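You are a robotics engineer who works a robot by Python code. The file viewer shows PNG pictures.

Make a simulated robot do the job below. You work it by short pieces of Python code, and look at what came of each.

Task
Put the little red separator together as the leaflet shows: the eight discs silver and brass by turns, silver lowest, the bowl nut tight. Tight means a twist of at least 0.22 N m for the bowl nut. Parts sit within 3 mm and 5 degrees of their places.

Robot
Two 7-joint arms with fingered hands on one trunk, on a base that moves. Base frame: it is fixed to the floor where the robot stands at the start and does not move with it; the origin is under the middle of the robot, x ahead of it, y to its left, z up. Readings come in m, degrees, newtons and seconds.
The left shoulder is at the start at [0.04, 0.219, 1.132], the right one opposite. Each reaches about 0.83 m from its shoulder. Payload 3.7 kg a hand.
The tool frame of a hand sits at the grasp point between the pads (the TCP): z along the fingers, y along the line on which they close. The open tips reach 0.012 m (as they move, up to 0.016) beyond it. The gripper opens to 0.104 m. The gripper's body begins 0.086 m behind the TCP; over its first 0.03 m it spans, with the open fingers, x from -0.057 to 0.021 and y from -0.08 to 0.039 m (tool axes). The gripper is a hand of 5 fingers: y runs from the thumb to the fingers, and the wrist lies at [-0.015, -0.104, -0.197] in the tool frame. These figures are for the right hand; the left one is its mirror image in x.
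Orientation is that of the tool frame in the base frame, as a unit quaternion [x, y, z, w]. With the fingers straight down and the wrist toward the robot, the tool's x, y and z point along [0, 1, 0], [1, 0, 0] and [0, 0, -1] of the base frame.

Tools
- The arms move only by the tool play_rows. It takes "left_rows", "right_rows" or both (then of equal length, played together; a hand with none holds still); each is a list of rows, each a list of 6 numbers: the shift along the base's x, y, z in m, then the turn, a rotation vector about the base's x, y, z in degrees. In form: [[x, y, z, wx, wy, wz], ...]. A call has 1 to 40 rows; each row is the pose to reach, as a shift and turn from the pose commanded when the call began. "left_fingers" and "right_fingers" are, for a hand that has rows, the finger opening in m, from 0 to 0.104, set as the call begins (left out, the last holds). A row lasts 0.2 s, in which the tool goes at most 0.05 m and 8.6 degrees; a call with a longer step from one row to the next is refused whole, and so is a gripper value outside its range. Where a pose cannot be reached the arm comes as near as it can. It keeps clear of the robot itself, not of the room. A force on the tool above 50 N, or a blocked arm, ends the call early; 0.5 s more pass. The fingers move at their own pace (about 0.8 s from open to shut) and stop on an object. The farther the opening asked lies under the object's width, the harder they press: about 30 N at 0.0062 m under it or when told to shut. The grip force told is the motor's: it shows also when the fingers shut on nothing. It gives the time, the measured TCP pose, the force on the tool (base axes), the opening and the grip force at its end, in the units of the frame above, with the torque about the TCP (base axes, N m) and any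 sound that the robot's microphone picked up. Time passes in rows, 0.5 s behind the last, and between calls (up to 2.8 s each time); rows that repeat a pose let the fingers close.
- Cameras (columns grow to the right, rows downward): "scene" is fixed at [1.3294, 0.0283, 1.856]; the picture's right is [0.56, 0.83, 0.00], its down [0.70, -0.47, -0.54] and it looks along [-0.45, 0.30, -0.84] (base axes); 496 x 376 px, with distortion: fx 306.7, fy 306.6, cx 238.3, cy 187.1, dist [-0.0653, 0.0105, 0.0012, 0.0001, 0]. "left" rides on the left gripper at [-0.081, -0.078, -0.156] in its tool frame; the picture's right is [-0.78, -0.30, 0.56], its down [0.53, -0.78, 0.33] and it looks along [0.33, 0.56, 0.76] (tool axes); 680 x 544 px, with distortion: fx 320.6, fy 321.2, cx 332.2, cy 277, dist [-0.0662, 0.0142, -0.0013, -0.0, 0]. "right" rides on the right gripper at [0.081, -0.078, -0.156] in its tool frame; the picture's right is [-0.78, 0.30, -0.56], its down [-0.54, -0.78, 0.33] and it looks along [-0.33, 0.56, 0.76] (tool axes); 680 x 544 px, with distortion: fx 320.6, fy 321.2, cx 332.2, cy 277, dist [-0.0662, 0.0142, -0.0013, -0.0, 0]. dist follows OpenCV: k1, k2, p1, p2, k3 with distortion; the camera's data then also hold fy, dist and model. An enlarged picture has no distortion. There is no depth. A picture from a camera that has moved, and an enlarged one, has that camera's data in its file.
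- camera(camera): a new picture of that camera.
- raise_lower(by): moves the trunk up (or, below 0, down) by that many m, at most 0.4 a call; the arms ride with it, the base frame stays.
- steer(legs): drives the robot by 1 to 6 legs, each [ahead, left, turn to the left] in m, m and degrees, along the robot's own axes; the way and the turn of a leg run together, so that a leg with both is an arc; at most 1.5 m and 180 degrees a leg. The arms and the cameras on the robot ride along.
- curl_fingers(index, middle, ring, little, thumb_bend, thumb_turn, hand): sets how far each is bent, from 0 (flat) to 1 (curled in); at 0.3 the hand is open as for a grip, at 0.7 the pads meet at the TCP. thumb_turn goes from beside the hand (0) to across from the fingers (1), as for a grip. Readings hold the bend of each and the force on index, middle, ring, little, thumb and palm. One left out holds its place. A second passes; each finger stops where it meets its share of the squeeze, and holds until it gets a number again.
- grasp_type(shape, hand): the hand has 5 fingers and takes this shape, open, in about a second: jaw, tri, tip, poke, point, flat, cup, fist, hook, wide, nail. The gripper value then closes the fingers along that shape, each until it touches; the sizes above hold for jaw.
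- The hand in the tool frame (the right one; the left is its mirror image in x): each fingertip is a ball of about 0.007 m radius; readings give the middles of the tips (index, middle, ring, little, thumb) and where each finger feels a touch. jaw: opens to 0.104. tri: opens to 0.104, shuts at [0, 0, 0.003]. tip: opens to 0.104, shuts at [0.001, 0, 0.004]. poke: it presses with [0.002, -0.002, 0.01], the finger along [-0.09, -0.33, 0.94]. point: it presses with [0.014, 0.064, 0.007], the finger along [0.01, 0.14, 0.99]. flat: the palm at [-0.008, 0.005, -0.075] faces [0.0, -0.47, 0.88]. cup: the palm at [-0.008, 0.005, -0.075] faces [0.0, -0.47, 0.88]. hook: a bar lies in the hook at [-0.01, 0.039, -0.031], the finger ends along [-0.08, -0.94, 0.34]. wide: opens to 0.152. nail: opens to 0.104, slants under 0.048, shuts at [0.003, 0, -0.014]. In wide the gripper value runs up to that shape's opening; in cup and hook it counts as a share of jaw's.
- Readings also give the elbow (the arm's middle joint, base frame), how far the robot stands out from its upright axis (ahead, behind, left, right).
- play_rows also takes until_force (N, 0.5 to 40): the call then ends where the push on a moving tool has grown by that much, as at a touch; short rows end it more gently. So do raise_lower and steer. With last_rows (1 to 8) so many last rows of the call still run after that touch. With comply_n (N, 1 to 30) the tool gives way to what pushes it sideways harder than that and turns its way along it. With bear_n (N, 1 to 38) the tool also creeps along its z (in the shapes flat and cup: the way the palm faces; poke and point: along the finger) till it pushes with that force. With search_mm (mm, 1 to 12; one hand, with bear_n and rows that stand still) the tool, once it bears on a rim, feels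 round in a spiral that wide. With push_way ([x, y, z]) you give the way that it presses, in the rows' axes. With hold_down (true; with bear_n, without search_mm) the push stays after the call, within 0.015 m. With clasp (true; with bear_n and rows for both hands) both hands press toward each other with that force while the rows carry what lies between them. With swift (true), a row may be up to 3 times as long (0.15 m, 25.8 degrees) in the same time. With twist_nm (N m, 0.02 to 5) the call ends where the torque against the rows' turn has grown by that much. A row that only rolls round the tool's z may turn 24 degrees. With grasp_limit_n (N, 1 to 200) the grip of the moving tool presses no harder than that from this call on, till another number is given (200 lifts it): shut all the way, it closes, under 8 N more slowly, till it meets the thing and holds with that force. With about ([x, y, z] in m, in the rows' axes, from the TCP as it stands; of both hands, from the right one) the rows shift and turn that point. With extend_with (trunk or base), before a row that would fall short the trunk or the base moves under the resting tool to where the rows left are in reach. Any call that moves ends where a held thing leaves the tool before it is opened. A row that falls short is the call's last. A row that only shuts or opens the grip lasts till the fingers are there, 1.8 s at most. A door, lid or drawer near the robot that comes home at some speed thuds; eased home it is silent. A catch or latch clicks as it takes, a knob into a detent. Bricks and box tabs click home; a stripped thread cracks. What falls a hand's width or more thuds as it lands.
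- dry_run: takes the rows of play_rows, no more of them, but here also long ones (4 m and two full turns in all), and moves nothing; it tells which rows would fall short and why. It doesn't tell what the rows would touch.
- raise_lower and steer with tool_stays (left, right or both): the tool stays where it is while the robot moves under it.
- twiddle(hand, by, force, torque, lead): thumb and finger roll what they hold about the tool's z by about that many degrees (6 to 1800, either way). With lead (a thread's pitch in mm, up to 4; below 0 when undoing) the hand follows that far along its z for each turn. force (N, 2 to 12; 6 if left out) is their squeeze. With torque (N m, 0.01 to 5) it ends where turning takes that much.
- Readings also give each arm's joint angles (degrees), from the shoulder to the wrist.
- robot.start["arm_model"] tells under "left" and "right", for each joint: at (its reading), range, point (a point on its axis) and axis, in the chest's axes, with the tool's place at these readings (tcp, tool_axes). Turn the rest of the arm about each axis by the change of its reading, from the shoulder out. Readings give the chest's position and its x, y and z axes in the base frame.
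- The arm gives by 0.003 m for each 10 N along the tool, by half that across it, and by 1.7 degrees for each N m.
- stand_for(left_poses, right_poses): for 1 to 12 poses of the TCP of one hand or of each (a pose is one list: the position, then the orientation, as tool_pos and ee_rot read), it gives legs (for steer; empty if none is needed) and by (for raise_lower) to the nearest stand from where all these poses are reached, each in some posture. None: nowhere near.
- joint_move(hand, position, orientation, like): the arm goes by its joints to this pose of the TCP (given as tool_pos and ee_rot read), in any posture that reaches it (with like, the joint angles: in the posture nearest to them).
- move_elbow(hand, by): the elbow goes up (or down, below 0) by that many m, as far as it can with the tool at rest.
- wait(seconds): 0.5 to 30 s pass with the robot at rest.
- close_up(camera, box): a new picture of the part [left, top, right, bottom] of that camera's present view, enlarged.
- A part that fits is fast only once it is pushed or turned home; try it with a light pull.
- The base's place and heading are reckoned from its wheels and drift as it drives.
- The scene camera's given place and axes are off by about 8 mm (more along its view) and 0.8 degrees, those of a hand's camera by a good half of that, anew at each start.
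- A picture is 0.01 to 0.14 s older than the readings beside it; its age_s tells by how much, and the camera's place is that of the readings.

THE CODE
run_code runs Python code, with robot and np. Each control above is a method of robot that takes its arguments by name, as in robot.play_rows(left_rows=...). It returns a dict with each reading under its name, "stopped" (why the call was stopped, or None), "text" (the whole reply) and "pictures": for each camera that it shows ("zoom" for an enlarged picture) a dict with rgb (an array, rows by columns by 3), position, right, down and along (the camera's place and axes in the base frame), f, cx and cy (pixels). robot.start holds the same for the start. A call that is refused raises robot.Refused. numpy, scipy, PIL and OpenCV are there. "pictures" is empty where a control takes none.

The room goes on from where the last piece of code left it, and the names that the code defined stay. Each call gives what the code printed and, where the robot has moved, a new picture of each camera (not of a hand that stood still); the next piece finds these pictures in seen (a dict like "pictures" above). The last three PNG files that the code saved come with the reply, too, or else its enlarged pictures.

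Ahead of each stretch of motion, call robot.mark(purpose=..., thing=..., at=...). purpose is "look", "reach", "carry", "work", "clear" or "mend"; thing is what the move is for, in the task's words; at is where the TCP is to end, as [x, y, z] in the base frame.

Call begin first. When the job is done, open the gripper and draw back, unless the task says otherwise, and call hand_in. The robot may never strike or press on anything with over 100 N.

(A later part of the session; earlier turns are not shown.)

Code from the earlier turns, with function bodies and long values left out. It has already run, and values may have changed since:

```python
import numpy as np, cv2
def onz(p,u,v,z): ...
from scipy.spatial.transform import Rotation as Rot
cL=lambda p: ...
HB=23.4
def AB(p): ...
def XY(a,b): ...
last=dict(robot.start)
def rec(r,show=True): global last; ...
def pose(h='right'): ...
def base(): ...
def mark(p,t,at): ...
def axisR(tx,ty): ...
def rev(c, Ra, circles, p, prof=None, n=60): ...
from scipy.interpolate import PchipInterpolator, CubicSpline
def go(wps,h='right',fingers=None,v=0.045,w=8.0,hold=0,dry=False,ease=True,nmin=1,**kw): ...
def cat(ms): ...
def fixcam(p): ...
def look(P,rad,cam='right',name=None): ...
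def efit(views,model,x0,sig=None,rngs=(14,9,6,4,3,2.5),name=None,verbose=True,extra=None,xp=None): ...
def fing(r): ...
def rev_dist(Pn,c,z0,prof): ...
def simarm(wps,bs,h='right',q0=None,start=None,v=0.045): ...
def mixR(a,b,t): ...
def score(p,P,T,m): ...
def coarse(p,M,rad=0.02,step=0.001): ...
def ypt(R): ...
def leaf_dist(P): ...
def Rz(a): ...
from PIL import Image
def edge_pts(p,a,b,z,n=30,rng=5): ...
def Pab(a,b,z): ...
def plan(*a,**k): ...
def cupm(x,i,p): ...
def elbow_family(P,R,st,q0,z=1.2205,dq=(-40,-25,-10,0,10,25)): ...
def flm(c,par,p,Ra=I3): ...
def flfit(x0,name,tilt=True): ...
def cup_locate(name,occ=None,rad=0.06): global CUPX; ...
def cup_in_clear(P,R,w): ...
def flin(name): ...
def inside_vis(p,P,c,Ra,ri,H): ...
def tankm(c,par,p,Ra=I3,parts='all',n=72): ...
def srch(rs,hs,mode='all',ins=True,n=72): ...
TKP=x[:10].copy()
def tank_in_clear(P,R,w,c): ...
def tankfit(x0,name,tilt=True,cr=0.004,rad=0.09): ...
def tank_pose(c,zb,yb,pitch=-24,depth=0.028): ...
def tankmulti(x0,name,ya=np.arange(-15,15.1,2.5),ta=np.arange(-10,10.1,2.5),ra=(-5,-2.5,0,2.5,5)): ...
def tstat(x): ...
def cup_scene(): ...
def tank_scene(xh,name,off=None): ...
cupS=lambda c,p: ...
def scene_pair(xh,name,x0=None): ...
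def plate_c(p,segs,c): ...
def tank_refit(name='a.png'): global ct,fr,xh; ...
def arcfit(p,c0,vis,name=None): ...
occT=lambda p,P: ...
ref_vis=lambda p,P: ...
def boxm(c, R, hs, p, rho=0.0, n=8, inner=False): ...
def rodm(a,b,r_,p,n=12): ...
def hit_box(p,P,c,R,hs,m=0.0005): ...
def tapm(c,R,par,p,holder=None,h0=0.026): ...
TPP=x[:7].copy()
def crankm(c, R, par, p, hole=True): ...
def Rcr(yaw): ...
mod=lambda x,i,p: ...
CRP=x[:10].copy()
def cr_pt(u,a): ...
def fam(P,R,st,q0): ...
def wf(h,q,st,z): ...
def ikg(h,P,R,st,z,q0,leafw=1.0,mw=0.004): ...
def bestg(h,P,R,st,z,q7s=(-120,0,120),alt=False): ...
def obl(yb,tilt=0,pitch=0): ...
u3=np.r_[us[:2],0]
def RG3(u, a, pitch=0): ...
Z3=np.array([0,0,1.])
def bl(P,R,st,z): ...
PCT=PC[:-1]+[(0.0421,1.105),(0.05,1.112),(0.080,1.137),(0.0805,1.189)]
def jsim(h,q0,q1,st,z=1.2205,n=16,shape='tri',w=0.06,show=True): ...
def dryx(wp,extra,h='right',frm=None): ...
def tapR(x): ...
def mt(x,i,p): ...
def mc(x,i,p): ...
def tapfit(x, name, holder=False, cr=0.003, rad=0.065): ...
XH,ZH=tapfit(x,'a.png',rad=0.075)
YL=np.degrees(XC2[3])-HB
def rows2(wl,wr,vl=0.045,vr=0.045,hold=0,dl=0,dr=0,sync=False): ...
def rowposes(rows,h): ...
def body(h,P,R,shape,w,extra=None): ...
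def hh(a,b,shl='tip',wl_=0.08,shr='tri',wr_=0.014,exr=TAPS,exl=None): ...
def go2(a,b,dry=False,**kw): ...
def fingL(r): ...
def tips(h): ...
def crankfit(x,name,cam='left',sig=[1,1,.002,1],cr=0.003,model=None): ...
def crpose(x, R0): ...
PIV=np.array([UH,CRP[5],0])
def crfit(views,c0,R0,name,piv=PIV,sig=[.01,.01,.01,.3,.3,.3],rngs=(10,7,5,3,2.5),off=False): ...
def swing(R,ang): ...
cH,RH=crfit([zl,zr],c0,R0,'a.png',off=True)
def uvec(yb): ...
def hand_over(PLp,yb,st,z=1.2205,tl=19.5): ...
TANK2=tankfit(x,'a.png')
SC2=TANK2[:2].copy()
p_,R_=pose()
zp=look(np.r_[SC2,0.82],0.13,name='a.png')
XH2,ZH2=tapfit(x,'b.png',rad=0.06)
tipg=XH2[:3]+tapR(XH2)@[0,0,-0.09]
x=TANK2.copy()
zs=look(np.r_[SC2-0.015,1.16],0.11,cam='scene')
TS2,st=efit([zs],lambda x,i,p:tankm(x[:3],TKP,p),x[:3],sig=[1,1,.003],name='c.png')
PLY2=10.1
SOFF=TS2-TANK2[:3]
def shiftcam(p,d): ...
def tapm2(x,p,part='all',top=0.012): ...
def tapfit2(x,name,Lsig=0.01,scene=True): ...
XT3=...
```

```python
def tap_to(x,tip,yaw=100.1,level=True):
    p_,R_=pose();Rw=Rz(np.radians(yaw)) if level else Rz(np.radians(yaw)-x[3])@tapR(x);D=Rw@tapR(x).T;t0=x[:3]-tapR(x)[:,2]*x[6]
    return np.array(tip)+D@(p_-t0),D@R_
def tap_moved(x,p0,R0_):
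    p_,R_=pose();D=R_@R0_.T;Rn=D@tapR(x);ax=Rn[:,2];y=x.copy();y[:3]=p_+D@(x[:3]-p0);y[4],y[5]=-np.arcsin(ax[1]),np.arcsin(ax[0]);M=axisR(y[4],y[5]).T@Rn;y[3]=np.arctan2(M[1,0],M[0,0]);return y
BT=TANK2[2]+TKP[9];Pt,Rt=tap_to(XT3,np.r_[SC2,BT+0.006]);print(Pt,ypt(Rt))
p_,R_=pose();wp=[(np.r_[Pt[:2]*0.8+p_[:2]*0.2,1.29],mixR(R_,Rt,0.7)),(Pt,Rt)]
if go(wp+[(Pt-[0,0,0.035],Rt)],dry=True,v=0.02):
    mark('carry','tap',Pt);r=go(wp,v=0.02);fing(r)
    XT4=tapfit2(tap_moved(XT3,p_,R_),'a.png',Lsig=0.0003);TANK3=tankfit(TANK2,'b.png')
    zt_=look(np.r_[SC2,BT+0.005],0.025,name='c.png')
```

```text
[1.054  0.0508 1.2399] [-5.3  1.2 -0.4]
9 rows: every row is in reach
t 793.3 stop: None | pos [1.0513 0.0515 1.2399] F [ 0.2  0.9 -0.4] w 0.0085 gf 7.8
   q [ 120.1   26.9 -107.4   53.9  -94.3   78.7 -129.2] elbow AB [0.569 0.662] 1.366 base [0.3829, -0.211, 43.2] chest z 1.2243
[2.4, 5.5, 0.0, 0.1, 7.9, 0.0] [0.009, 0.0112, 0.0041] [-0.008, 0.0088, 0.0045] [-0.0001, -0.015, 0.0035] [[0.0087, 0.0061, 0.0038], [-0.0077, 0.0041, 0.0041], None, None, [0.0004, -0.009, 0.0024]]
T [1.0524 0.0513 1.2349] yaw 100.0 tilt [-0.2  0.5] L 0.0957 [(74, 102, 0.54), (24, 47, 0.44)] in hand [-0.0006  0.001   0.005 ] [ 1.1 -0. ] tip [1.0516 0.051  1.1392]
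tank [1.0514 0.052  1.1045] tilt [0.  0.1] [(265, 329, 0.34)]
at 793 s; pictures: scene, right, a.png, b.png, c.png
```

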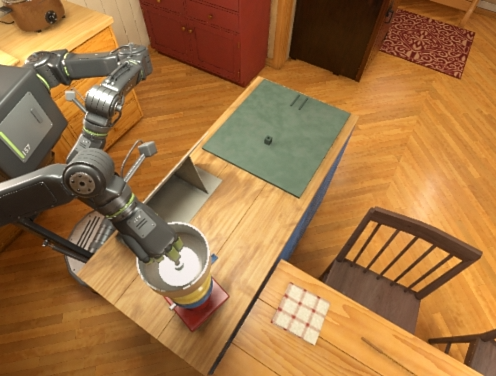

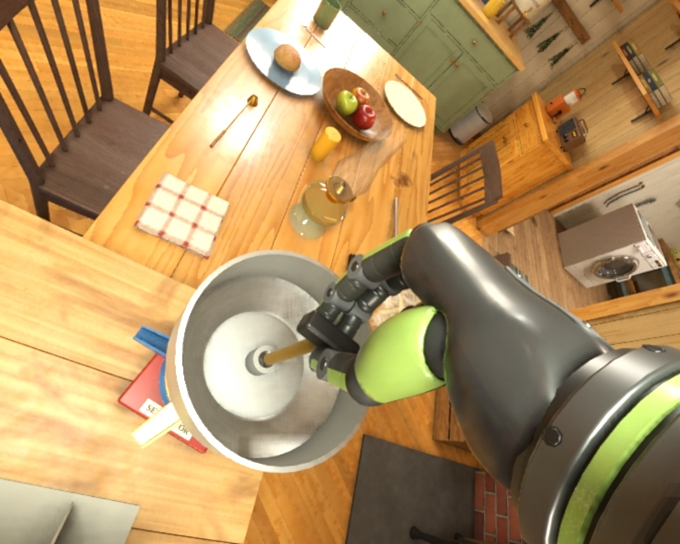

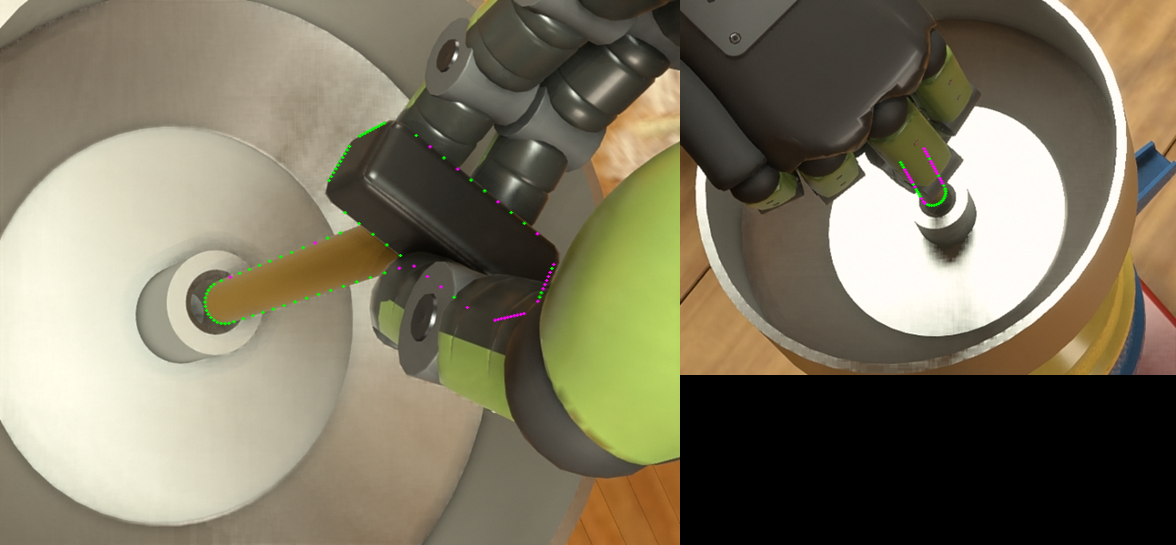

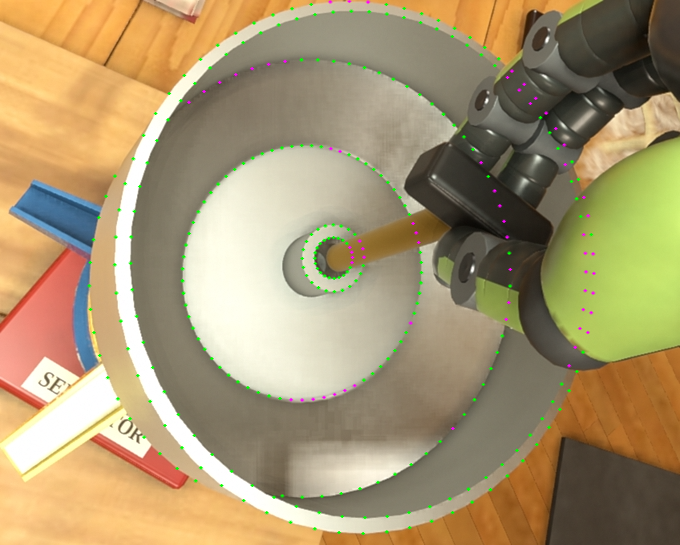

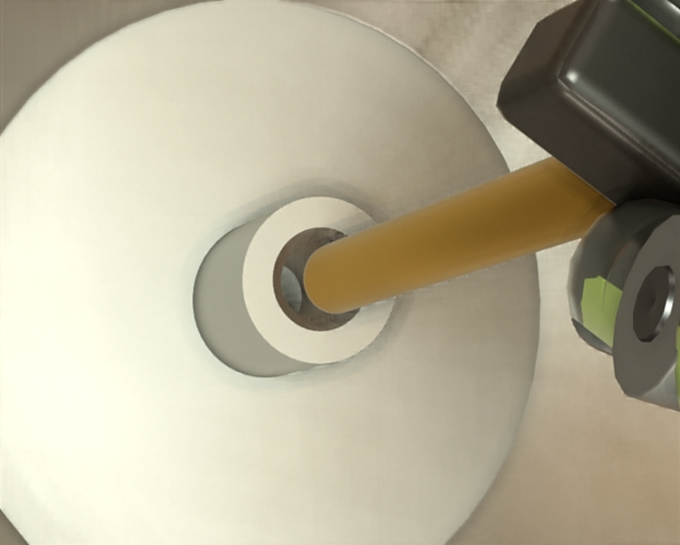

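```python
p_,R_=pose();Pd=p_+[0.0003,0.0003,-0.04];mark('carry','tap',p_-[0,0,0.028])
r=go([(Pd,R_)],v=0.004,until_force=2.5,ease=False);fing(r);print(r['text'][:300] if r['stopped'] else '')
XT5=tapfit2(tap_moved(XT4,p_,R_),'a.png',Lsig=0.0003,scene=False) if False else None
zt_=look(np.r_[SC2,BT+0.04],0.06,name='a.png');zs=look(np.r_[SC2,BT+0.03]+SOFF,0.06,cam='scene',name='b.png')
```

```text
t 795.6 stop: stopped in row 9 (right hand): the force on the tool changed by as much as was asked; the commanded pose now lies on the row's line, as far along as the tool got | pos [1.0538 0.0531 1.2143] F [0.2 0.  0.9] w 0.0085 gf 8.0
   q [ 118.3   28.4 -108.    57.4  -95.7   76.7 -126.5] elbow AB [0.573 0.668] 1.3567 base [0.3829, -0.211, 43.2] chest z 1.2243
[2.5, 5.7, 0.0, 0.0, 8.3, 0.0] [0.009, 0.0112, 0.0041] [-0.0077, 0.0083, 0.0039] [-0.0001, -0.015, 0.0035] [[0.009, 0.0064, 0.0035], [-0.0076, 0.0041, 0.0043], None, None, [-0.0001, -0.0086, 0.0036]]
t: 795.6
left_tool_pos: [0.6918, -0.0338, 1.1497]
left_ee_rot: [0.975, 0.209, -0.069, 0.016]
left_ft_force: [-0.6, 0.7, -0.7]
left_moment: [-0.04, 0.01, -0.03]
left_width: 0.0588
left_grasp_force: 9.6
left_shape: tip
left_bend: [0.47, 1.0, 1.0, 1.0, 0.48, 1.0]
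left_finger forces: [9.1, 0.0, 0.0, 0.0
at 796 s; pictures: scene, right, a.png, b.png
```

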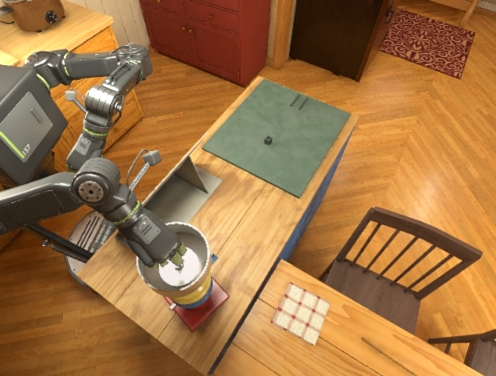

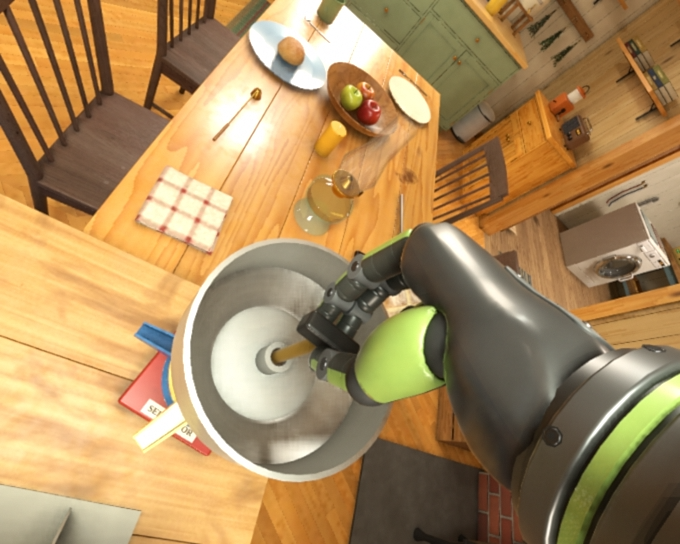

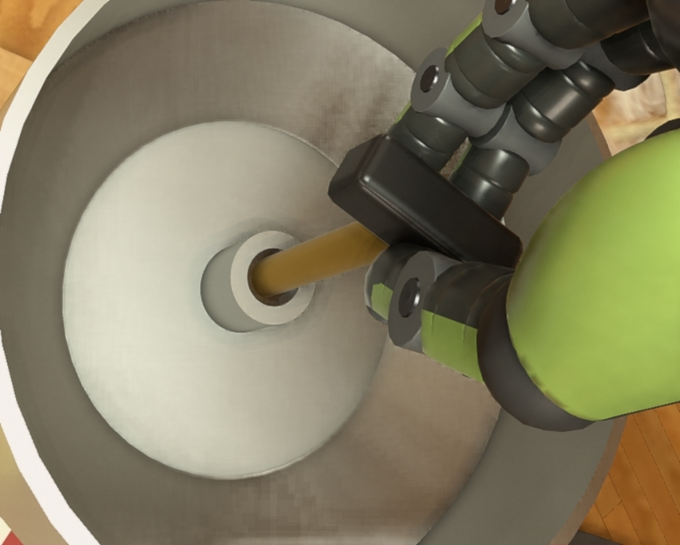

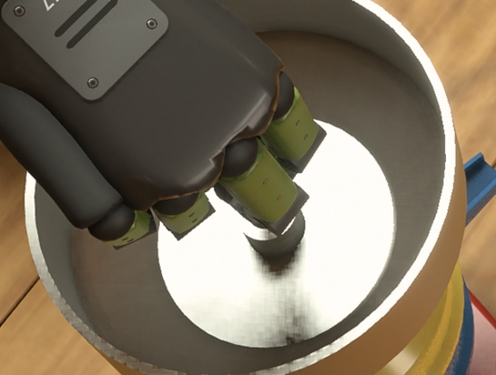

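```python
p0,R0_=pose();mark('work','tap',p0)
r=robot.play_rows(right_rows=[[0]*6]*4,bear_n=4.5);rec(r);fing(r);print(r['right_mean force'])
def tapfit3(x,name):
    z1=look(x[:3]-tapR(x)[:,2]*0.035,0.05)
    def m_(x,i,p):
        R=tapR(x);c=x[:3];P,T,m=rodm(c-R[:,2]*0.07,c-R[:,2]*0.012,TPP[4],p,16)
        return cat([boxm(c,R,TPP[:3],p,0.002,n=10),(P,T,m&~hit_box(p,P,c,R,TPP[:3]))])
    x,st=efit([z1],m_,x[:6],sig=[.002,.002,.002,1,.03,.03],rngs=(8,5,3,2.5),name=name,verbose=False);p_,R_=pose()
    print('T',x[:3],'yaw',round(np.degrees(x[3]),1),'tilt',np.degrees(x[4:6]).round(1),st,'in hand',(R_.T@(x[:3]-p_)).round(4));return x
p_,R_=pose();x=XT4.copy();x[:3]=p_+R_@[0.0007,-0.0005,0.0017];x[4:6]=0
XT5=tapfit3(x,'a.png');TANK4=tankfit(TANK3,'b.png');print(ypt(R_))
zp=look(np.r_[SC2,0.82],0.13,name='c.png')
```

```text
t 796.5 stop: None | pos [1.0515 0.0514 1.2151] F [ 0.7 -0.5  3.4] w 0.0085 gf 8.0
   q [ 118.3   28.7 -108.1   58.   -95.8   76.5 -126.1] elbow AB [0.574 0.666] 1.355 base [0.3829, -0.211, 43.2] chest z 1.2248
[2.7, 6.0, 0.1, 0.0, 8.6, 0.0] [0.009, 0.0112, 0.0041] [-0.0079, 0.0079, 0.0026] [-0.0001, -0.015, 0.0035] [[0.0091, 0.005, 0.0042], [-0.008, 0.0038, 0.0036], None, None, [0.0005, -0.0094, 0.0034]]
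[-0.22, 0.0, 2.41]
T [1.0512 0.0516 1.2131] yaw 100.7 tilt [ 0.3 -0.8] [(68, 85, 0.56)] in hand [ 0.0003 -0.0002  0.002 ]
tank [1.0522 0.0517 1.1054] tilt [ 0.  -0.1] [(245, 328, 0.34)]
[-5.4  1.1 -0.2]
at 797 s; pictures: scene, a.png, b.png, c.png
```

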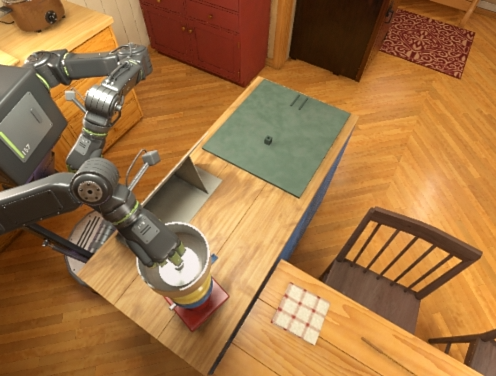

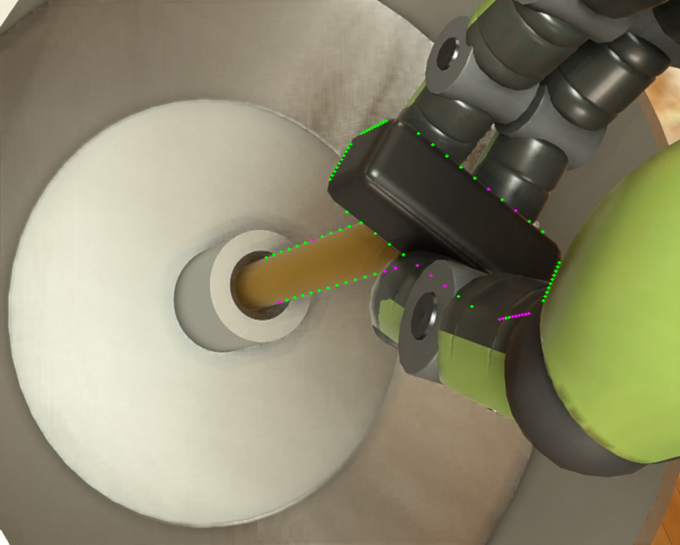

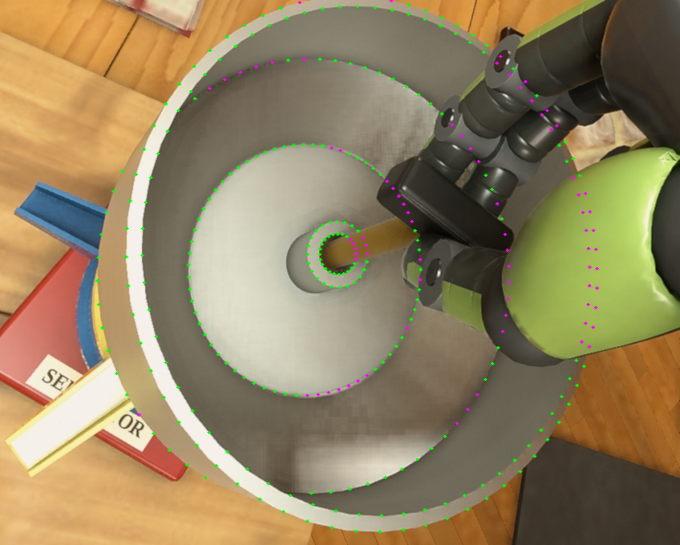

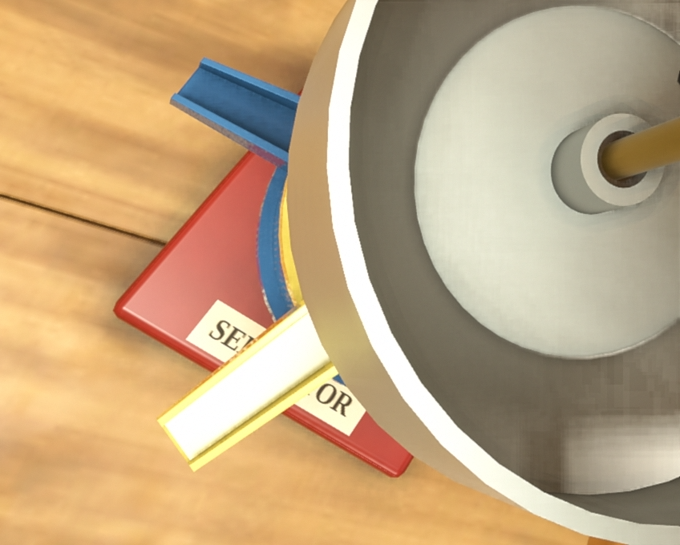

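```python
p_,R_=pose();mark('clear','tap',p_+[0,0,0.04])
rows=[[0,0,0.0003,0,0,0]]*3+plan([(p_+[0,0,0.042],R_)],v=0.02)
r=robot.play_rows(right_rows=rows,right_fingers=0.042);rec(r);fing(r)
XT6=tapfit3(XT5,'a.png');TANK5=tankfit(TANK4,'b.png');zs=look(np.r_[SC2,BT+0.04]+SOFF,0.07,cam='scene',name='c.png')
```

```text
t 800.2 stop: None | pos [1.0525 0.0506 1.2547] F [-0.1 -0.6 -0.7] w 0.0436 gf 0.1
   q [ 120.6   25.4 -106.4   50.6  -94.    80.  -131.4] elbow AB [0.562 0.663] 1.3707 base [0.3829, -0.211, 43.2] chest z 1.2236
[0.1, 0.1, 0.0, 0.0, 0.0, 0.0] [0.008, 0.0279, 0.0042] [-0.0091, 0.029, 0.0036] [-0.0006, -0.0287, 0.0029] None
T [1.0519 0.0508 1.2127] yaw 100.5 tilt [ 0.  -0.3] [(66, 83, 0.4)] in hand [-0.0005 -0.0002  0.042 ]
tank [1.0521 0.0507 1.1047] tilt [0.2 0.1] [(266, 329, 0.31)]
at 800 s; pictures: scene, right, a.png, b.png, c.png
```

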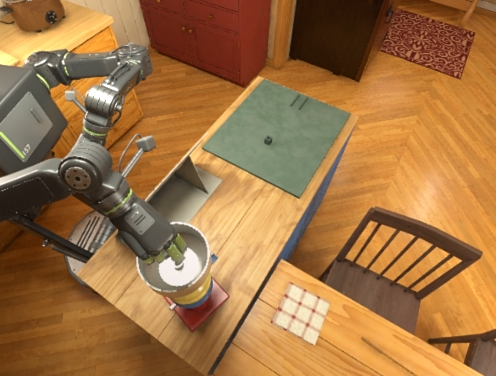

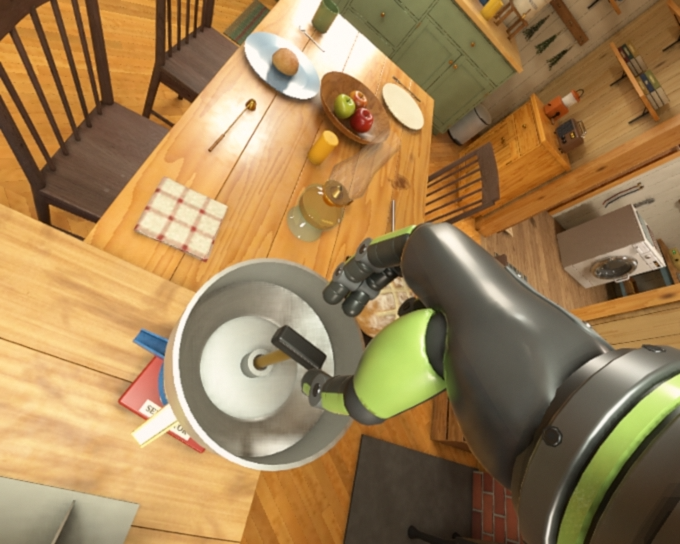

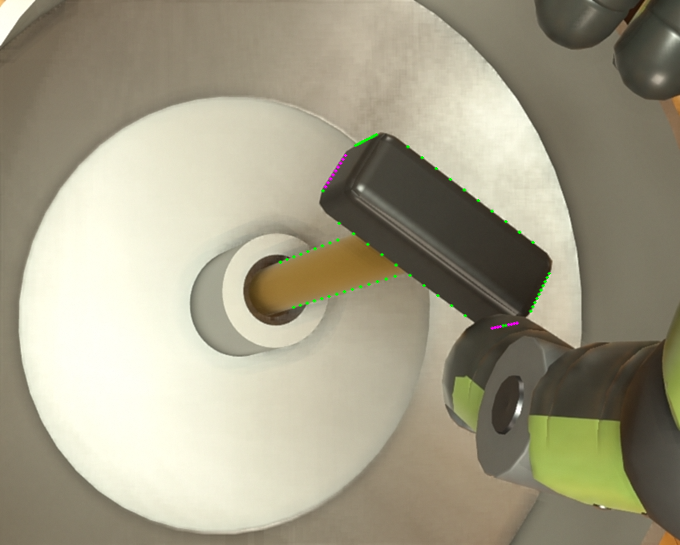

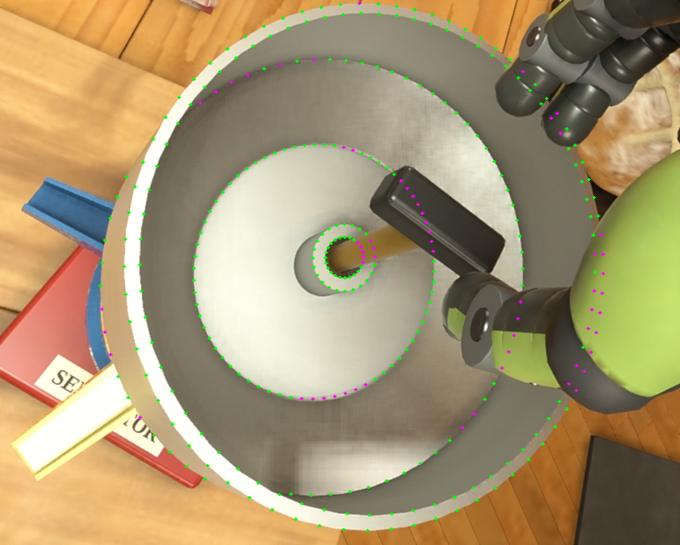

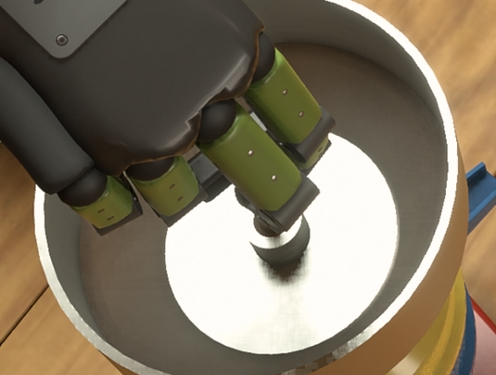

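```python
SC3=TANK5[:2].copy();pl,Rl=pose('left')
zl=look(pl-[0,0,0.03],0.075,cam='left')
RHrel=obl(YL,-15).T@RH;R0=Rl@RHrel;c0=pl+Rl@[-0.001,-0.001,0.006]
sc=[(score(zl,*crankm(c0-swing(R0,a_)@PIV,swing(R0,a_),CRP,zl)),a_) for a_ in np.arange(-30,30,1.)];print(sorted(sc)[-3:])
cH,RH=crfit([zl],c0,swing(R0,max(sc)[1]),'a.png',sig=[.002,.002,.002,.2,.2,.2])
RHrel=Rl.T@RH;cHrel=Rl.T@(cH-pl);print('piv in hand',cHrel,'u',AB(RH[:,0]),RH[2,0],'a',AB(RH[:,1]),RH[2,1],'\n',RHrel.round(3))
vl=cL(robot.camera(camera='left')['pictures']['left']);vr=fixcam(robot.camera(camera='right')['pictures']['right'])
print('bench corner',AB(onz(vl,394,268,0.80)),'leaflet foot',AB(onz(vl,428,359,0.805)),'leaflet top',AB(onz(vl,247,410,1.068)))
Image.fromarray(np.hstack([vl['rgb'],vr['rgb']])).save('b.png')
```

```text
[(np.float32(3.7979271), np.float64(1.0)), (np.float32(3.907633), np.float64(4.0)), (np.float32(5.0970106), np.float64(2.0))]
[(94, 100, 0.45)] 
piv in hand [-0.0008 -0.0023  0.0052] u [0.9994 0.0353] 0.004093193547467841 a [ 0.0042 -0.2311] 0.9729251570282017 
 [[ 0.021 -0.366 -0.93 ]
 [ 1.     0.003  0.021]
 [-0.005 -0.93   0.366]]
bench corner [0.5397 0.5949] leaflet foot [0.3611 0.6103] leaflet top [0.3166 0.7582]
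at 800 s; pictures: a.png, b.png
```

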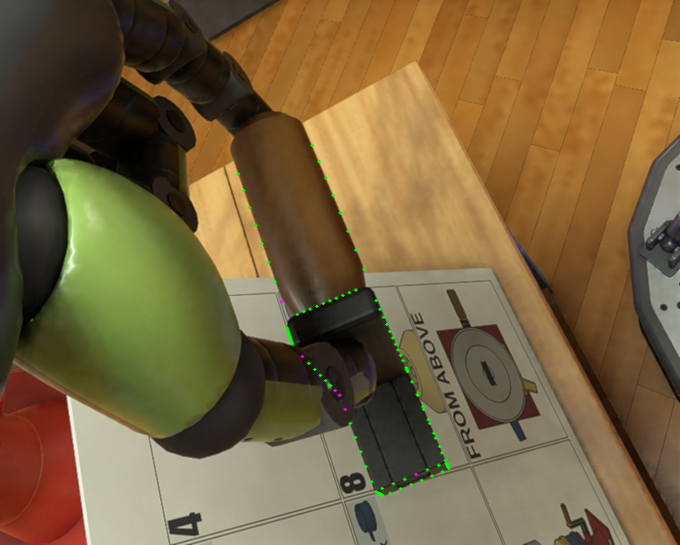

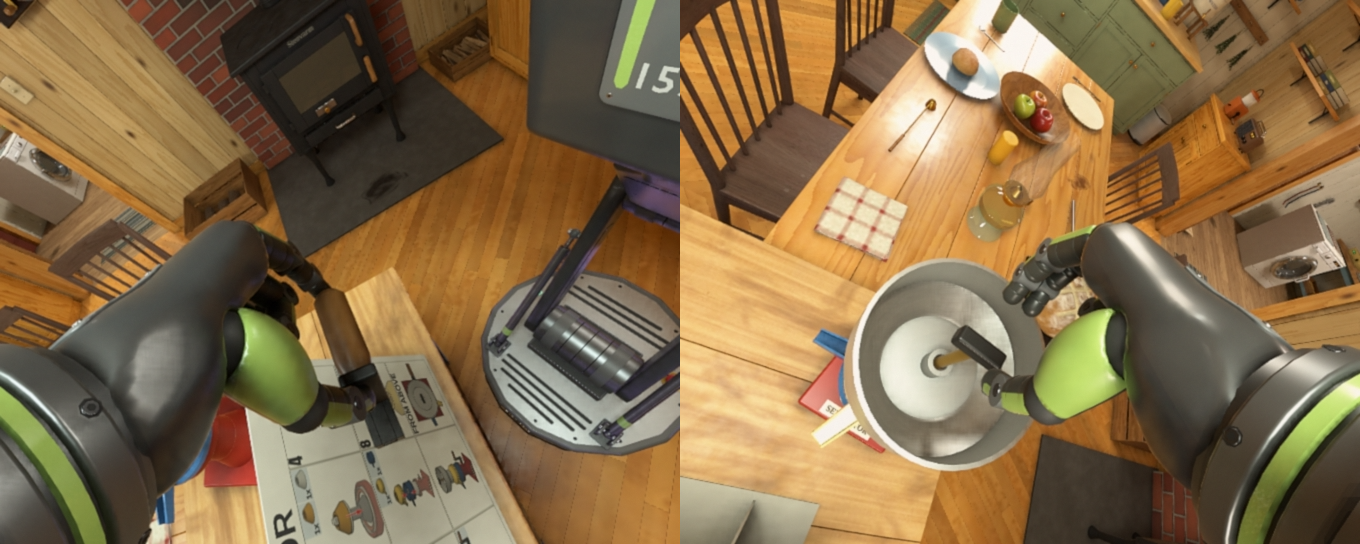

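```python
ZC=last['chest position'][2];S2=base().copy();QL=np.array(last['left_joint angles'],float)
UG=0.025
def crank_from_left(Pl,Rl_):
    R=Rl_@RHrel;return Pl+Rl_@cHrel-R@PIV,R
def g3(c,R,pitch=0,back=0):
    Rr=RG3(R[:,0],R[:,1],pitch);return c+R@[UG-0.0037,0,0]-Rr@[0.0005,-0.0005,0.0037+back],Rr
CRS=np.array([[u,0,0,0.014] for u in (0.008,0.02,0.028)]+[[0.03,a_,0,0.012] for a_ in np.linspace(0.012,0.072,5)]+[[u,0.069,0,0.011] for u in (0.045,0.06,0.075)])
def leaf2(W): return leaf_dist(W-np.r_[XY(-0.012,0.008),0])
PCT2=[(0.112,0.80),(0.112,0.813),(0.05,0.82),(0.05,0.87),(0.06,0.9)]+PCT+[(0.021,1.1891),(0.021,1.221)]
def sepd(W): return rev_dist(W,SC3,0,PCT2)
def evalho(PLp,yb,tl,pitch=0,st=None,show=False):
    st=S2 if st is None else st;Rl_=obl(yb,tl);c,R=crank_from_left(PLp,Rl_);Pr,Rr=g3(c,R,pitch)
    ql,el,ml,cl,Jl=ikg('left',PLp,Rl_,st,ZC,QL,leafw=0);qr,er,mr,cr,Jr=ikg('right',Pr,Rr,st,ZC,[57,70,-103,110,-90,-39,-110],leafw=0)
    A,ra=body('left',PLp,Rl_,'tip',0.06);B,rb=body('right',Pr,Rr,'tri',0.05);C=CRS[:,:3]@R.T+c
    W=np.vstack([A,B,C]);r_=np.r_[ra,rb,CRS[:,3]]
    return dict(e=round(max(el,er),2),ml=round(ml),mr=round(mr),leaf=round((leaf2(W)-r_).min(),3),sep=round((sepd(W)-r_).min(),3),hh=round((np.linalg.norm(A[:,None]-B[None],axis=2)-ra[:,None]-rb[None]).min(),3),ql=ql.round().astype(int).tolist(),qr=qr.round().astype(int).tolist())
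print(RG3(u3,Z3,15)[:,2])
for a in (0.42,0.46):
  for b,z in ((0.66,1.08),(0.68,1.15),(0.72,1.2)):
    for yb in (-90,-70):
        print(a,b,z,yb,{k:(float(v) if isinstance(v,np.floating) else v) for k,v in evalho(Pab(a,b,z),yb,3).items()})
```

```text
[-0.1544  0.9535  0.2588]
0.42 0.66 1.08 -90 {'e': 0.0, 'ml': 19, 'mr': 24, 'leaf': 0.02, 'sep': 0.183, 'hh': 0.044, 'ql': [97, -4, -89, 80, 117, -60, -30], 'qr': [50, 76, -107, 120, -102, -55, -130]}
0.42 0.66 1.08 -70 {'e': 0.0, 'ml': 23, 'mr': 34, 'leaf': 0.018, 'sep': 0.184, 'hh': 0.044, 'ql': [98, 0, -89, 90, 100, -54, 1], 'qr': [61, 74, -112, 110, -128, -53, -100]}
0.42 0.68 1.15 -90 {'e': 0.0, 'ml': 16, 'mr': 16, 'leaf': 0.034, 'sep': 0.161, 'hh': 0.044, 'ql': [106, -7, -88, 69, 129, -66, -36], 'qr': [58, 83, -102, 128, -97, -45, -128]}
0.42 0.68 1.15 -70 {'e': 0.0, 'ml': 20, 'mr': 27, 'leaf': 0.032, 'sep': 0.161, 'hh': 0.044, 'ql': [105, -3, -85, 81, 111, -60, -5], 'qr': [67, 81, -105, 117, -131, -44, -89]}
0.42 0.72 1.2 -90 {'e': 0.0, 'ml': 8, 'mr': 17, 'leaf': 0.054, 'sep': 0.114, 'hh': 0.044, 'ql': [111, -15, -87, 48, 134, -77, -44], 'qr': [65, 85, -96, 127, -94, -35, -122]}
0.42 0.72 1.2 -70 {'e': 0.0, 'ml': 15, 'mr': 30, 'leaf': 0.048, 'sep': 0.114, 'hh': 0.044, 'ql': [110, -8, -83, 64, 119, -67, -16], 'qr': [81, 81, -108, 114, -134, -40, -77]}
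0.46 0.66 1.08 -90 {'e': 0.0, 'ml': 12, 'mr': 26, 'leaf': 0.053, 'sep': 0.184, 'hh': 0.044, 'ql': [98, -11, -89, 74, 117, -59, -29], 'qr': [50, 81, -109, 118, -109, -58, -122]}
0.46 0.66 1.08 -70 {'e': 0.0, 'ml': 16, 'mr': 30, 'leaf': 0.047, 'sep': 0.194, 'hh': 0.044, 'ql': [99, -7, -90, 85, 100, -53, 3], 'qr': [60, 79, -112, 108, -134, -57, -94]}
0.46 0.68 1.15 -90 {'e': 0.0, 'ml': 10, 'mr': 18, 'leaf': 0.061, 'sep': 0.17, 'hh': 0.044, 'ql': [107, -13, -89, 63, 130, -65, -35], 'qr': [57, 90, -103, 126, -107, -47, -117]}
0.46 0.68 1.15 -70 {'e': 0.0, 'ml': 14, 'mr': 27, 'leaf': 0.057, 'sep': 0.168, 'hh': 0.044, 'ql': [109, -9, -89, 76, 115, -56, -5], 'qr': [77, 86, -117, 115, -137, -49, -83]}
0.46 0.72 1.2 -90 {'e': 0.0, 'ml': 1, 'mr': 19, 'leaf': 0.067, 'sep': 0.124, 'hh': 0.044, 'ql': [111, -22, -86, 39, 134, -78, -45], 'qr': [64, 91, -96, 125, -106, -37, -108]}
0.46 0.72 1.2 -70 {'e': 0.0, 'ml': 8, 'mr': 24, 'leaf': 0.068, 'sep': 0.122, 'hh': 0.044, 'ql': [114, -15, -88, 57, 125, -63, -17], 'qr': [89, 86, -118, 112, -140, -45, -70]}
at 800 s; pictures: none, as the robot has not moved
```

```python
PLh=Pab(0.455,0.665,1.12);RLh=obl(-80,8);print(evalho(PLh,-80,8))
cK,RK=crank_from_left(PLh,RLh);Pg,Rg=g3(cK,RK,-8);Ppre,_=g3(cK,RK,-8,back=0.05);print(AB(Pg),Pg[2],AB(Ppre))
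p_,R_=pose()
wr=[(Pab(0.47,0.93,1.275),mixR(R_,Rg,0.2)),(Pab(0.55,0.78,1.15),mixR(R_,Rg,0.75)),(Ppre,Rg)];wl=[(PLh,RLh)]
a,b=rows2(wl,wr,vl=0.025);go2(a,b,True)
def clr(rows,h,shape,w,ex=None):
    o=[]
    for P,R in rowposes(rows,h):
        W,r_=body(h,P,R,shape,w,ex);o.append((round(float((leaf2(W)-r_).min()),3),round(float((sepd(W)-r_).min()),3),round(float((W[:,2]-r_).min()),3)))
    return np.array(o).T
CRL=np.c_[(CRS[:,:3]-PIV)@RHrel.T+cHrel,CRS[:,3]]
print(clr(b,'right','tri',0.05)[:2]);print(clr(a,'left','tip',0.06,CRL)[0]);print(hh(a,b,'tip',0.06,'tri',0.05,None,CRL))
u3=np.r_[np.cos(np.radians(PLY2-90)),np.sin(np.radians(PLY2-90)),0];Rins=RG3(u3,Z3,-8);Pins=np.r_[SC3,0.885]+u3*(0.060+UG)
dryx(wr,[(Pg,Rg,S2),(Pg-[0,0,0.06],Rg,S2),(Pins+u3*0.06,Rins,S2),(Pins,Rins,S2)])
q=simarm(wr,S2)
```

```text
{'e': np.float64(0.0), 'ml': 14, 'mr': 22, 'leaf': np.float64(0.056), 'sep': np.float64(0.18), 'hh': np.float64(0.044), 'ql': [103, -9, -89, 73, 122, -59, -19], 'qr': [57, 87, -105, 122, -121, -47, -102]}
[0.42   0.6735] 1.0477738685341758 [0.4688 0.6815]
14 rows: every row is in reach
left fingertips at the last pose, as now bent (base frame): [[0.81, -0.183, 1.117], [0.804, -0.141, 1.177], [0.817, -0.13, 1.181], [0.827, -0.123, 1.185], [0.77, -0.122, 1.117]]
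right fingertips at the last pose, as now bent (base frame): [[0.83, -0.14, 1.068], [0.836, -0.139, 1.051], [0.843, -0.209, 1.036], [0.849, -0.214, 1.026], [0.787, -0.172, 1.047]]
[[0.252 0.252 0.253 0.254 0.248 0.238 0.226 0.214 0.201 0.178 0.151 0.124 0.105 0.096]
 [0.029 0.04  0.067 0.081 0.086 0.096 0.112 0.132 0.15  0.16  0.17  0.184 0.196 0.203]]
[0.106 0.101 0.093 0.085 0.077 0.073 0.072 0.073 0.073 0.073 0.073 0.073 0.073 0.073]
[0.201, 0.202, 0.206, 0.192, 0.164, 0.131, 0.102, 0.084, 0.078, 0.06, 0.037, 0.028, 0.04, 0.032]
18 right hand would fall short: row 16, 17, 18 (row 16: joint 7 at its end (1 is at the shoulder); short by 0.026 m and 0.0 degrees; another posture of the arm reaches the last pose; with extend_with the robot looks for a place from which the rows are in reach)
arm axis to leaflet 0.111 at 13 / 14 ik err 1.25 q end [ 151.  147. -147.  124.  -62.   51. -172.] elbow [0.75 0.34] 0.99
at 800 s; pictures: scene
```

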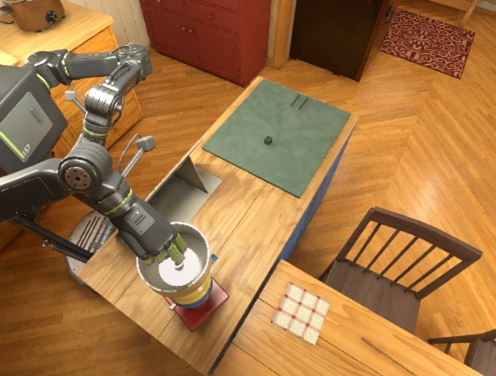

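```python
def jsim2(h,q0,q1,shape='tri',w=0.05,n=12,other=None):
    for t in np.linspace(0,1,n+1):
        q=q0+(q1-q0)*t;P,R,J=wf(h,q,S2,ZC);W,r_=body(h,P,R,shape,w)
        d=(np.linalg.norm(W[:,None]-other[0][None],axis=2)-r_[:,None]-other[1][None]).min() if other else 0
        print(round(t,2),AB(P).round(3),P[2].round(3),'leaf',round((leaf2(W)-r_).min(),3),'sep',round(float((sepd(W)-r_).min()),3),'other',round(d,3),'elbow',AB(J[3]).round(2),J[3][2].round(2))
qn=np.array(last['right_joint angles'],float);pl,Rl=pose('left');oth=body('left',pl,Rl,'tip',0.06,CRL)
Ppre,_=g3(cK,RK,-8,back=0.07)
for q0 in ([57,87,-105,122,-121,-47,-102],[80,87,-125,115,-125,-40,-90]):
    qb,e,m,cl,J=ikg('right',Ppre,Rg,S2,ZC,q0,leafw=0);print(qb.round(),e,m)
    jsim2('right',qn,qb,other=oth)
```

```text
[  54.  100.  -99.  120. -134.  -45.  -88.] 0.00030742943641576384 24.096231714751596
0.0 [0.375 0.98 ] 1.258 leaf 0.251 sep 0.026 other 0.198 elbow [0.57 0.66] 1.37
0.08 [0.385 1.008] 1.205 leaf 0.238 sep -0.014 other 0.21 elbow [0.6  0.67] 1.34
0.17 [0.396 1.024] 1.155 leaf 0.229 sep -0.047 other 0.218 elbow [0.63 0.67] 1.31
0.25 [0.405 1.029] 1.109 leaf 0.215 sep -0.045 other 0.213 elbow [0.66 0.67] 1.28
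0.33 [0.415 1.022] 1.069 leaf 0.192 sep -0.026 other 0.199 elbow [0.69 0.66] 1.25
0.42 [0.425 1.004] 1.036 leaf 0.165 sep -0.017 other 0.19 elbow [0.71 0.65] 1.23
0.5 [0.434 0.977] 1.011 leaf 0.143 sep -0.012 other 0.187 elbow [0.74 0.62] 1.21
0.58 [0.444 0.941] 0.996 leaf 0.138 sep -0.009 other 0.192 elbow [0.77 0.6 ] 1.2
0.67 [0.453 0.898] 0.99 leaf 0.144 sep 0.019 other 0.206 elbow [0.79 0.57] 1.2
0.75 [0.462 0.849] 0.994 leaf 0.119 sep 0.061 other 0.212 elbow [0.81 0.54] 1.2
0.83 [0.471 0.796] 1.007 leaf 0.102 sep 0.107 other 0.222 elbow [0.83 0.51] 1.21
0.92 [0.48  0.741] 1.028 leaf 0.097 sep 0.158 other 0.193 elbow [0.84 0.48] 1.22
1.0 [0.488 0.685] 1.057 leaf 0.113 sep 0.207 other 0.162 elbow [0.85 0.46] 1.24
[  58.  100. -102.  120. -135.  -44.  -87.] 0.0002881016805484718 24.096164821645345
0.0 [0.375 0.98 ] 1.258 leaf 0.251 sep 0.026 other 0.198 elbow [0.57 0.66] 1.37
0.08 [0.387 1.008] 1.208 leaf 0.24 sep -0.013 other 0.211 elbow [0.6  0.67] 1.34
0.17 [0.398 1.025] 1.159 leaf 0.232 sep -0.043 other 0.219 elbow [0.63 0.67] 1.31
0.25 [0.409 1.03 ] 1.114 leaf 0.219 sep -0.042 other 0.214 elbow [0.66 0.67] 1.28
0.33 [0.419 1.024] 1.075 leaf 0.196 sep -0.025 other 0.2 elbow [0.69 0.66] 1.26
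0.42 [0.429 1.007] 1.042 leaf 0.17 sep -0.014 other 0.19 elbow [0.72 0.64] 1.23
0.5 [0.438 0.98 ] 1.017 leaf 0.147 sep -0.008 other 0.187 elbow [0.74 0.62] 1.22
0.58 [0.447 0.944] 1.0 leaf 0.14 sep -0.007 other 0.192 elbow [0.77 0.6 ] 1.21
0.67 [0.455 0.9  ] 0.994 leaf 0.145 sep 0.019 other 0.205 elbow [0.79 0.57] 1.2
0.75 [0.463 0.851] 0.996 leaf 0.12 sep 0.06 other 0.212 elbow [0.81 0.54] 1.2
0.83 [0.472 0.798] 1.008 leaf 0.103 sep 0.107 other 0.222 elbow [0.83 0.51] 1.21
0.92 [0.48  0.742] 1.029 leaf 0.097 sep 0.158 other 0.193 elbow [0.84 0.48] 1.22
1.0 [0.488 0.685] 1.057 leaf 0.113 sep 0.207 other 0.162 elbow [0.85 0.46] 1.24
at 800 s; pictures: none, as the robot has not moved
```

```python
qb,e,m,cl,J=ikg('right',Ppre,Rg,S2,ZC,[65,95,-108,120,-130,-45,-90],leafw=0)
p_,R_=pose();Pm,Rm,_=wf('right',qn,S2,ZC);dP=p_-Pm;dR=R_@Rm.T
def jpath(qs,n=24):
    qs=np.array(qs,float);s=np.r_[0,np.cumsum(np.linalg.norm(np.diff(qs,axis=0),axis=1))];f=PchipInterpolator(s/s[-1],qs);out=[]
    for t in np.linspace(0,1,n+1)[1:]:
        P,R,J=wf('right',f(t),S2,ZC);out.append((P+dP*(1-t),mixR(dR@R,R,t)))
    return out
for name,vias in {'a':[[122,48,-108,58,-100,68,-122],[100,82,-108,88,-118,15,-102]],'b':[[122,50,-108,62,-100,62,-122],[105,85,-112,92,-118,10,-102]]}.items():
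    W=jpath([qn]+vias+[qb],12)
    print(name,[(AB(P).round(2).tolist(),P[2].round(2).item()) for P,R in W])
    b=plan(W);print(clr(b,'right','tri',0.05)[:2])
    dryx(W,[(Pg,Rg,S2),(Pg-[0,0,0.06],Rg,S2),(Pins+u3*0.06,Rins,S2),(Pins,Rins,S2)])
```

```text
a [([0.48, 1.02], 1.26), ([0.56, 1.04], 1.25), ([0.6, 1.05], 1.23), ([0.63, 1.05], 1.19), ([0.63, 1.04], 1.15), ([0.62, 1.02], 1.11), ([0.6, 0.98], 1.09), ([0.58, 0.94], 1.06), ([0.56, 0.89], 1.05), ([0.53, 0.82], 1.04), ([0.51, 0.76], 1.05), ([0.49, 0.68], 1.06)]
[[0.258 0.269 0.29  0.313 0.337 0.359 0.363 0.34  0.307 0.28  0.248 0.212 0.181 0.156 0.136 0.118 0.114 0.113]
 [0.025 0.031 0.057 0.069 0.097 0.129 0.153 0.159 0.152 0.147 0.134 0.127 0.126 0.136 0.155 0.179 0.197 0.207]]
22 every row is in reach
b [([0.46, 1.02], 1.26), ([0.53, 1.04], 1.25), ([0.57, 1.05], 1.24), ([0.6, 1.05], 1.21), ([0.62, 1.03], 1.17), ([0.61, 1.01], 1.14), ([0.59, 0.98], 1.12), ([0.57, 0.93], 1.1), ([0.55, 0.88], 1.08), ([0.53, 0.82], 1.06), ([0.51, 0.75], 1.06), ([0.49, 0.68], 1.06)]
[[0.259 0.273 0.294 0.317 0.339 0.351 0.343 0.32  0.283 0.244 0.207 0.175 0.152 0.136 0.118 0.114 0.113]
 [0.026 0.032 0.059 0.068 0.095 0.122 0.141 0.143 0.133 0.119 0.11  0.113 0.129 0.15  0.176 0.196 0.207]]
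21 every row is in reach
at 800 s; pictures: scene
```

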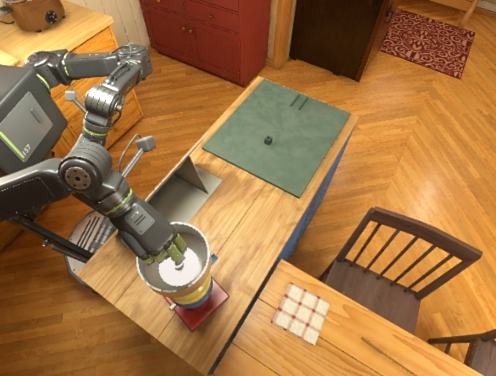

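```python
W=jpath([qn,[122,50,-108,62,-100,62,-122],[105,85,-112,92,-118,10,-102],qb],12)
a,b=rows2([(PLh,RLh)],W,vl=0.02,dl=2);print(hh(a,b,'tip',0.06,'tri',0.05,None,CRL))
p0,R0_=pose();ex_=[np.r_[P-p0,Rot.from_matrix(R@R0_.T).as_rotvec(degrees=True)].tolist() for P,R in ((Pg,Rg),)]
if go2(a+[a[-1]],b+ex_,True) and min(hh(a,b,'tip',0.06,'tri',0.05,None,CRL))>0.025:
    mark('reach','crank',Pg);r=go2(a,b,right_fingers=0.05);fingL(r);fing(r)
    pl,Rl=pose('left');cK,RK=crank_from_left(pl,Rl);zr=look(cK+RK@[0.03,0.025,0],0.06,name='a.png');zl=look(cK+RK@[0.03,0.025,0],0.07,cam='left',name='b.png')
```

```text
[0.213, 0.236, 0.268, 0.293, 0.296, 0.29, 0.263, 0.225, 0.185, 0.153, 0.131, 0.11, 0.103, 0.085, 0.06, 0.05, 0.044]
18 rows: every row is in reach
left fingertips at the last pose, as now bent (base frame): [[0.81, -0.183, 1.117], [0.804, -0.141, 1.177], [0.817, -0.13, 1.181], [0.827, -0.123, 1.185], [0.77, -0.122, 1.117]]
right fingertips at the last pose, as now bent (base frame): [[0.803, -0.098, 1.061], [0.809, -0.097, 1.045], [0.816, -0.167, 1.029], [0.822, -0.172, 1.019], [0.761, -0.13, 1.04]]
t 804.8 stop: None | pos [ 0.7907 -0.1515  1.1204] F [ 0.1 -0.5 -2.1] w 0.0586 gf 9.9
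   q [100.7  -8.9 -85.8  74.4 117.7 -61.5 -17. ] elbow AB [0.086 0.541] 1.2868 base [0.3829, -0.211, 43.2] chest z 1.2241
t 804.8 stop: None | pos [ 0.8221 -0.1755  1.0552] F [-0.2  0.5  0.4] w 0.0495 gf 0.1
   q [  77.3  101.9 -119.4  120.5 -139.6  -41.9  -83.7] elbow AB [0.85  0.442] 1.2281 base [0.3829, -0.211, 43.2] chest z 1.2241
[9.1, 0.0, 0.0, 0.0, 9.1, 0.0] [-0.0002, 0.0357, 0.0045] [0.0003, -0.0363, 0.0026] [[0.0006, 0.032, 0.0051], None, None, None, [-0.0003, -0.0321, 0.0034]]
[0.0, 0.1, 0.0, 0.1, 0.0, 0.0] [0.0079, 0.0314, 0.0038] [-0.0092, 0.0327, 0.0037] [0.0002, -0.0326, 0.0035] None
at 805 s; pictures: scene, right, left, a.png, b.png
```

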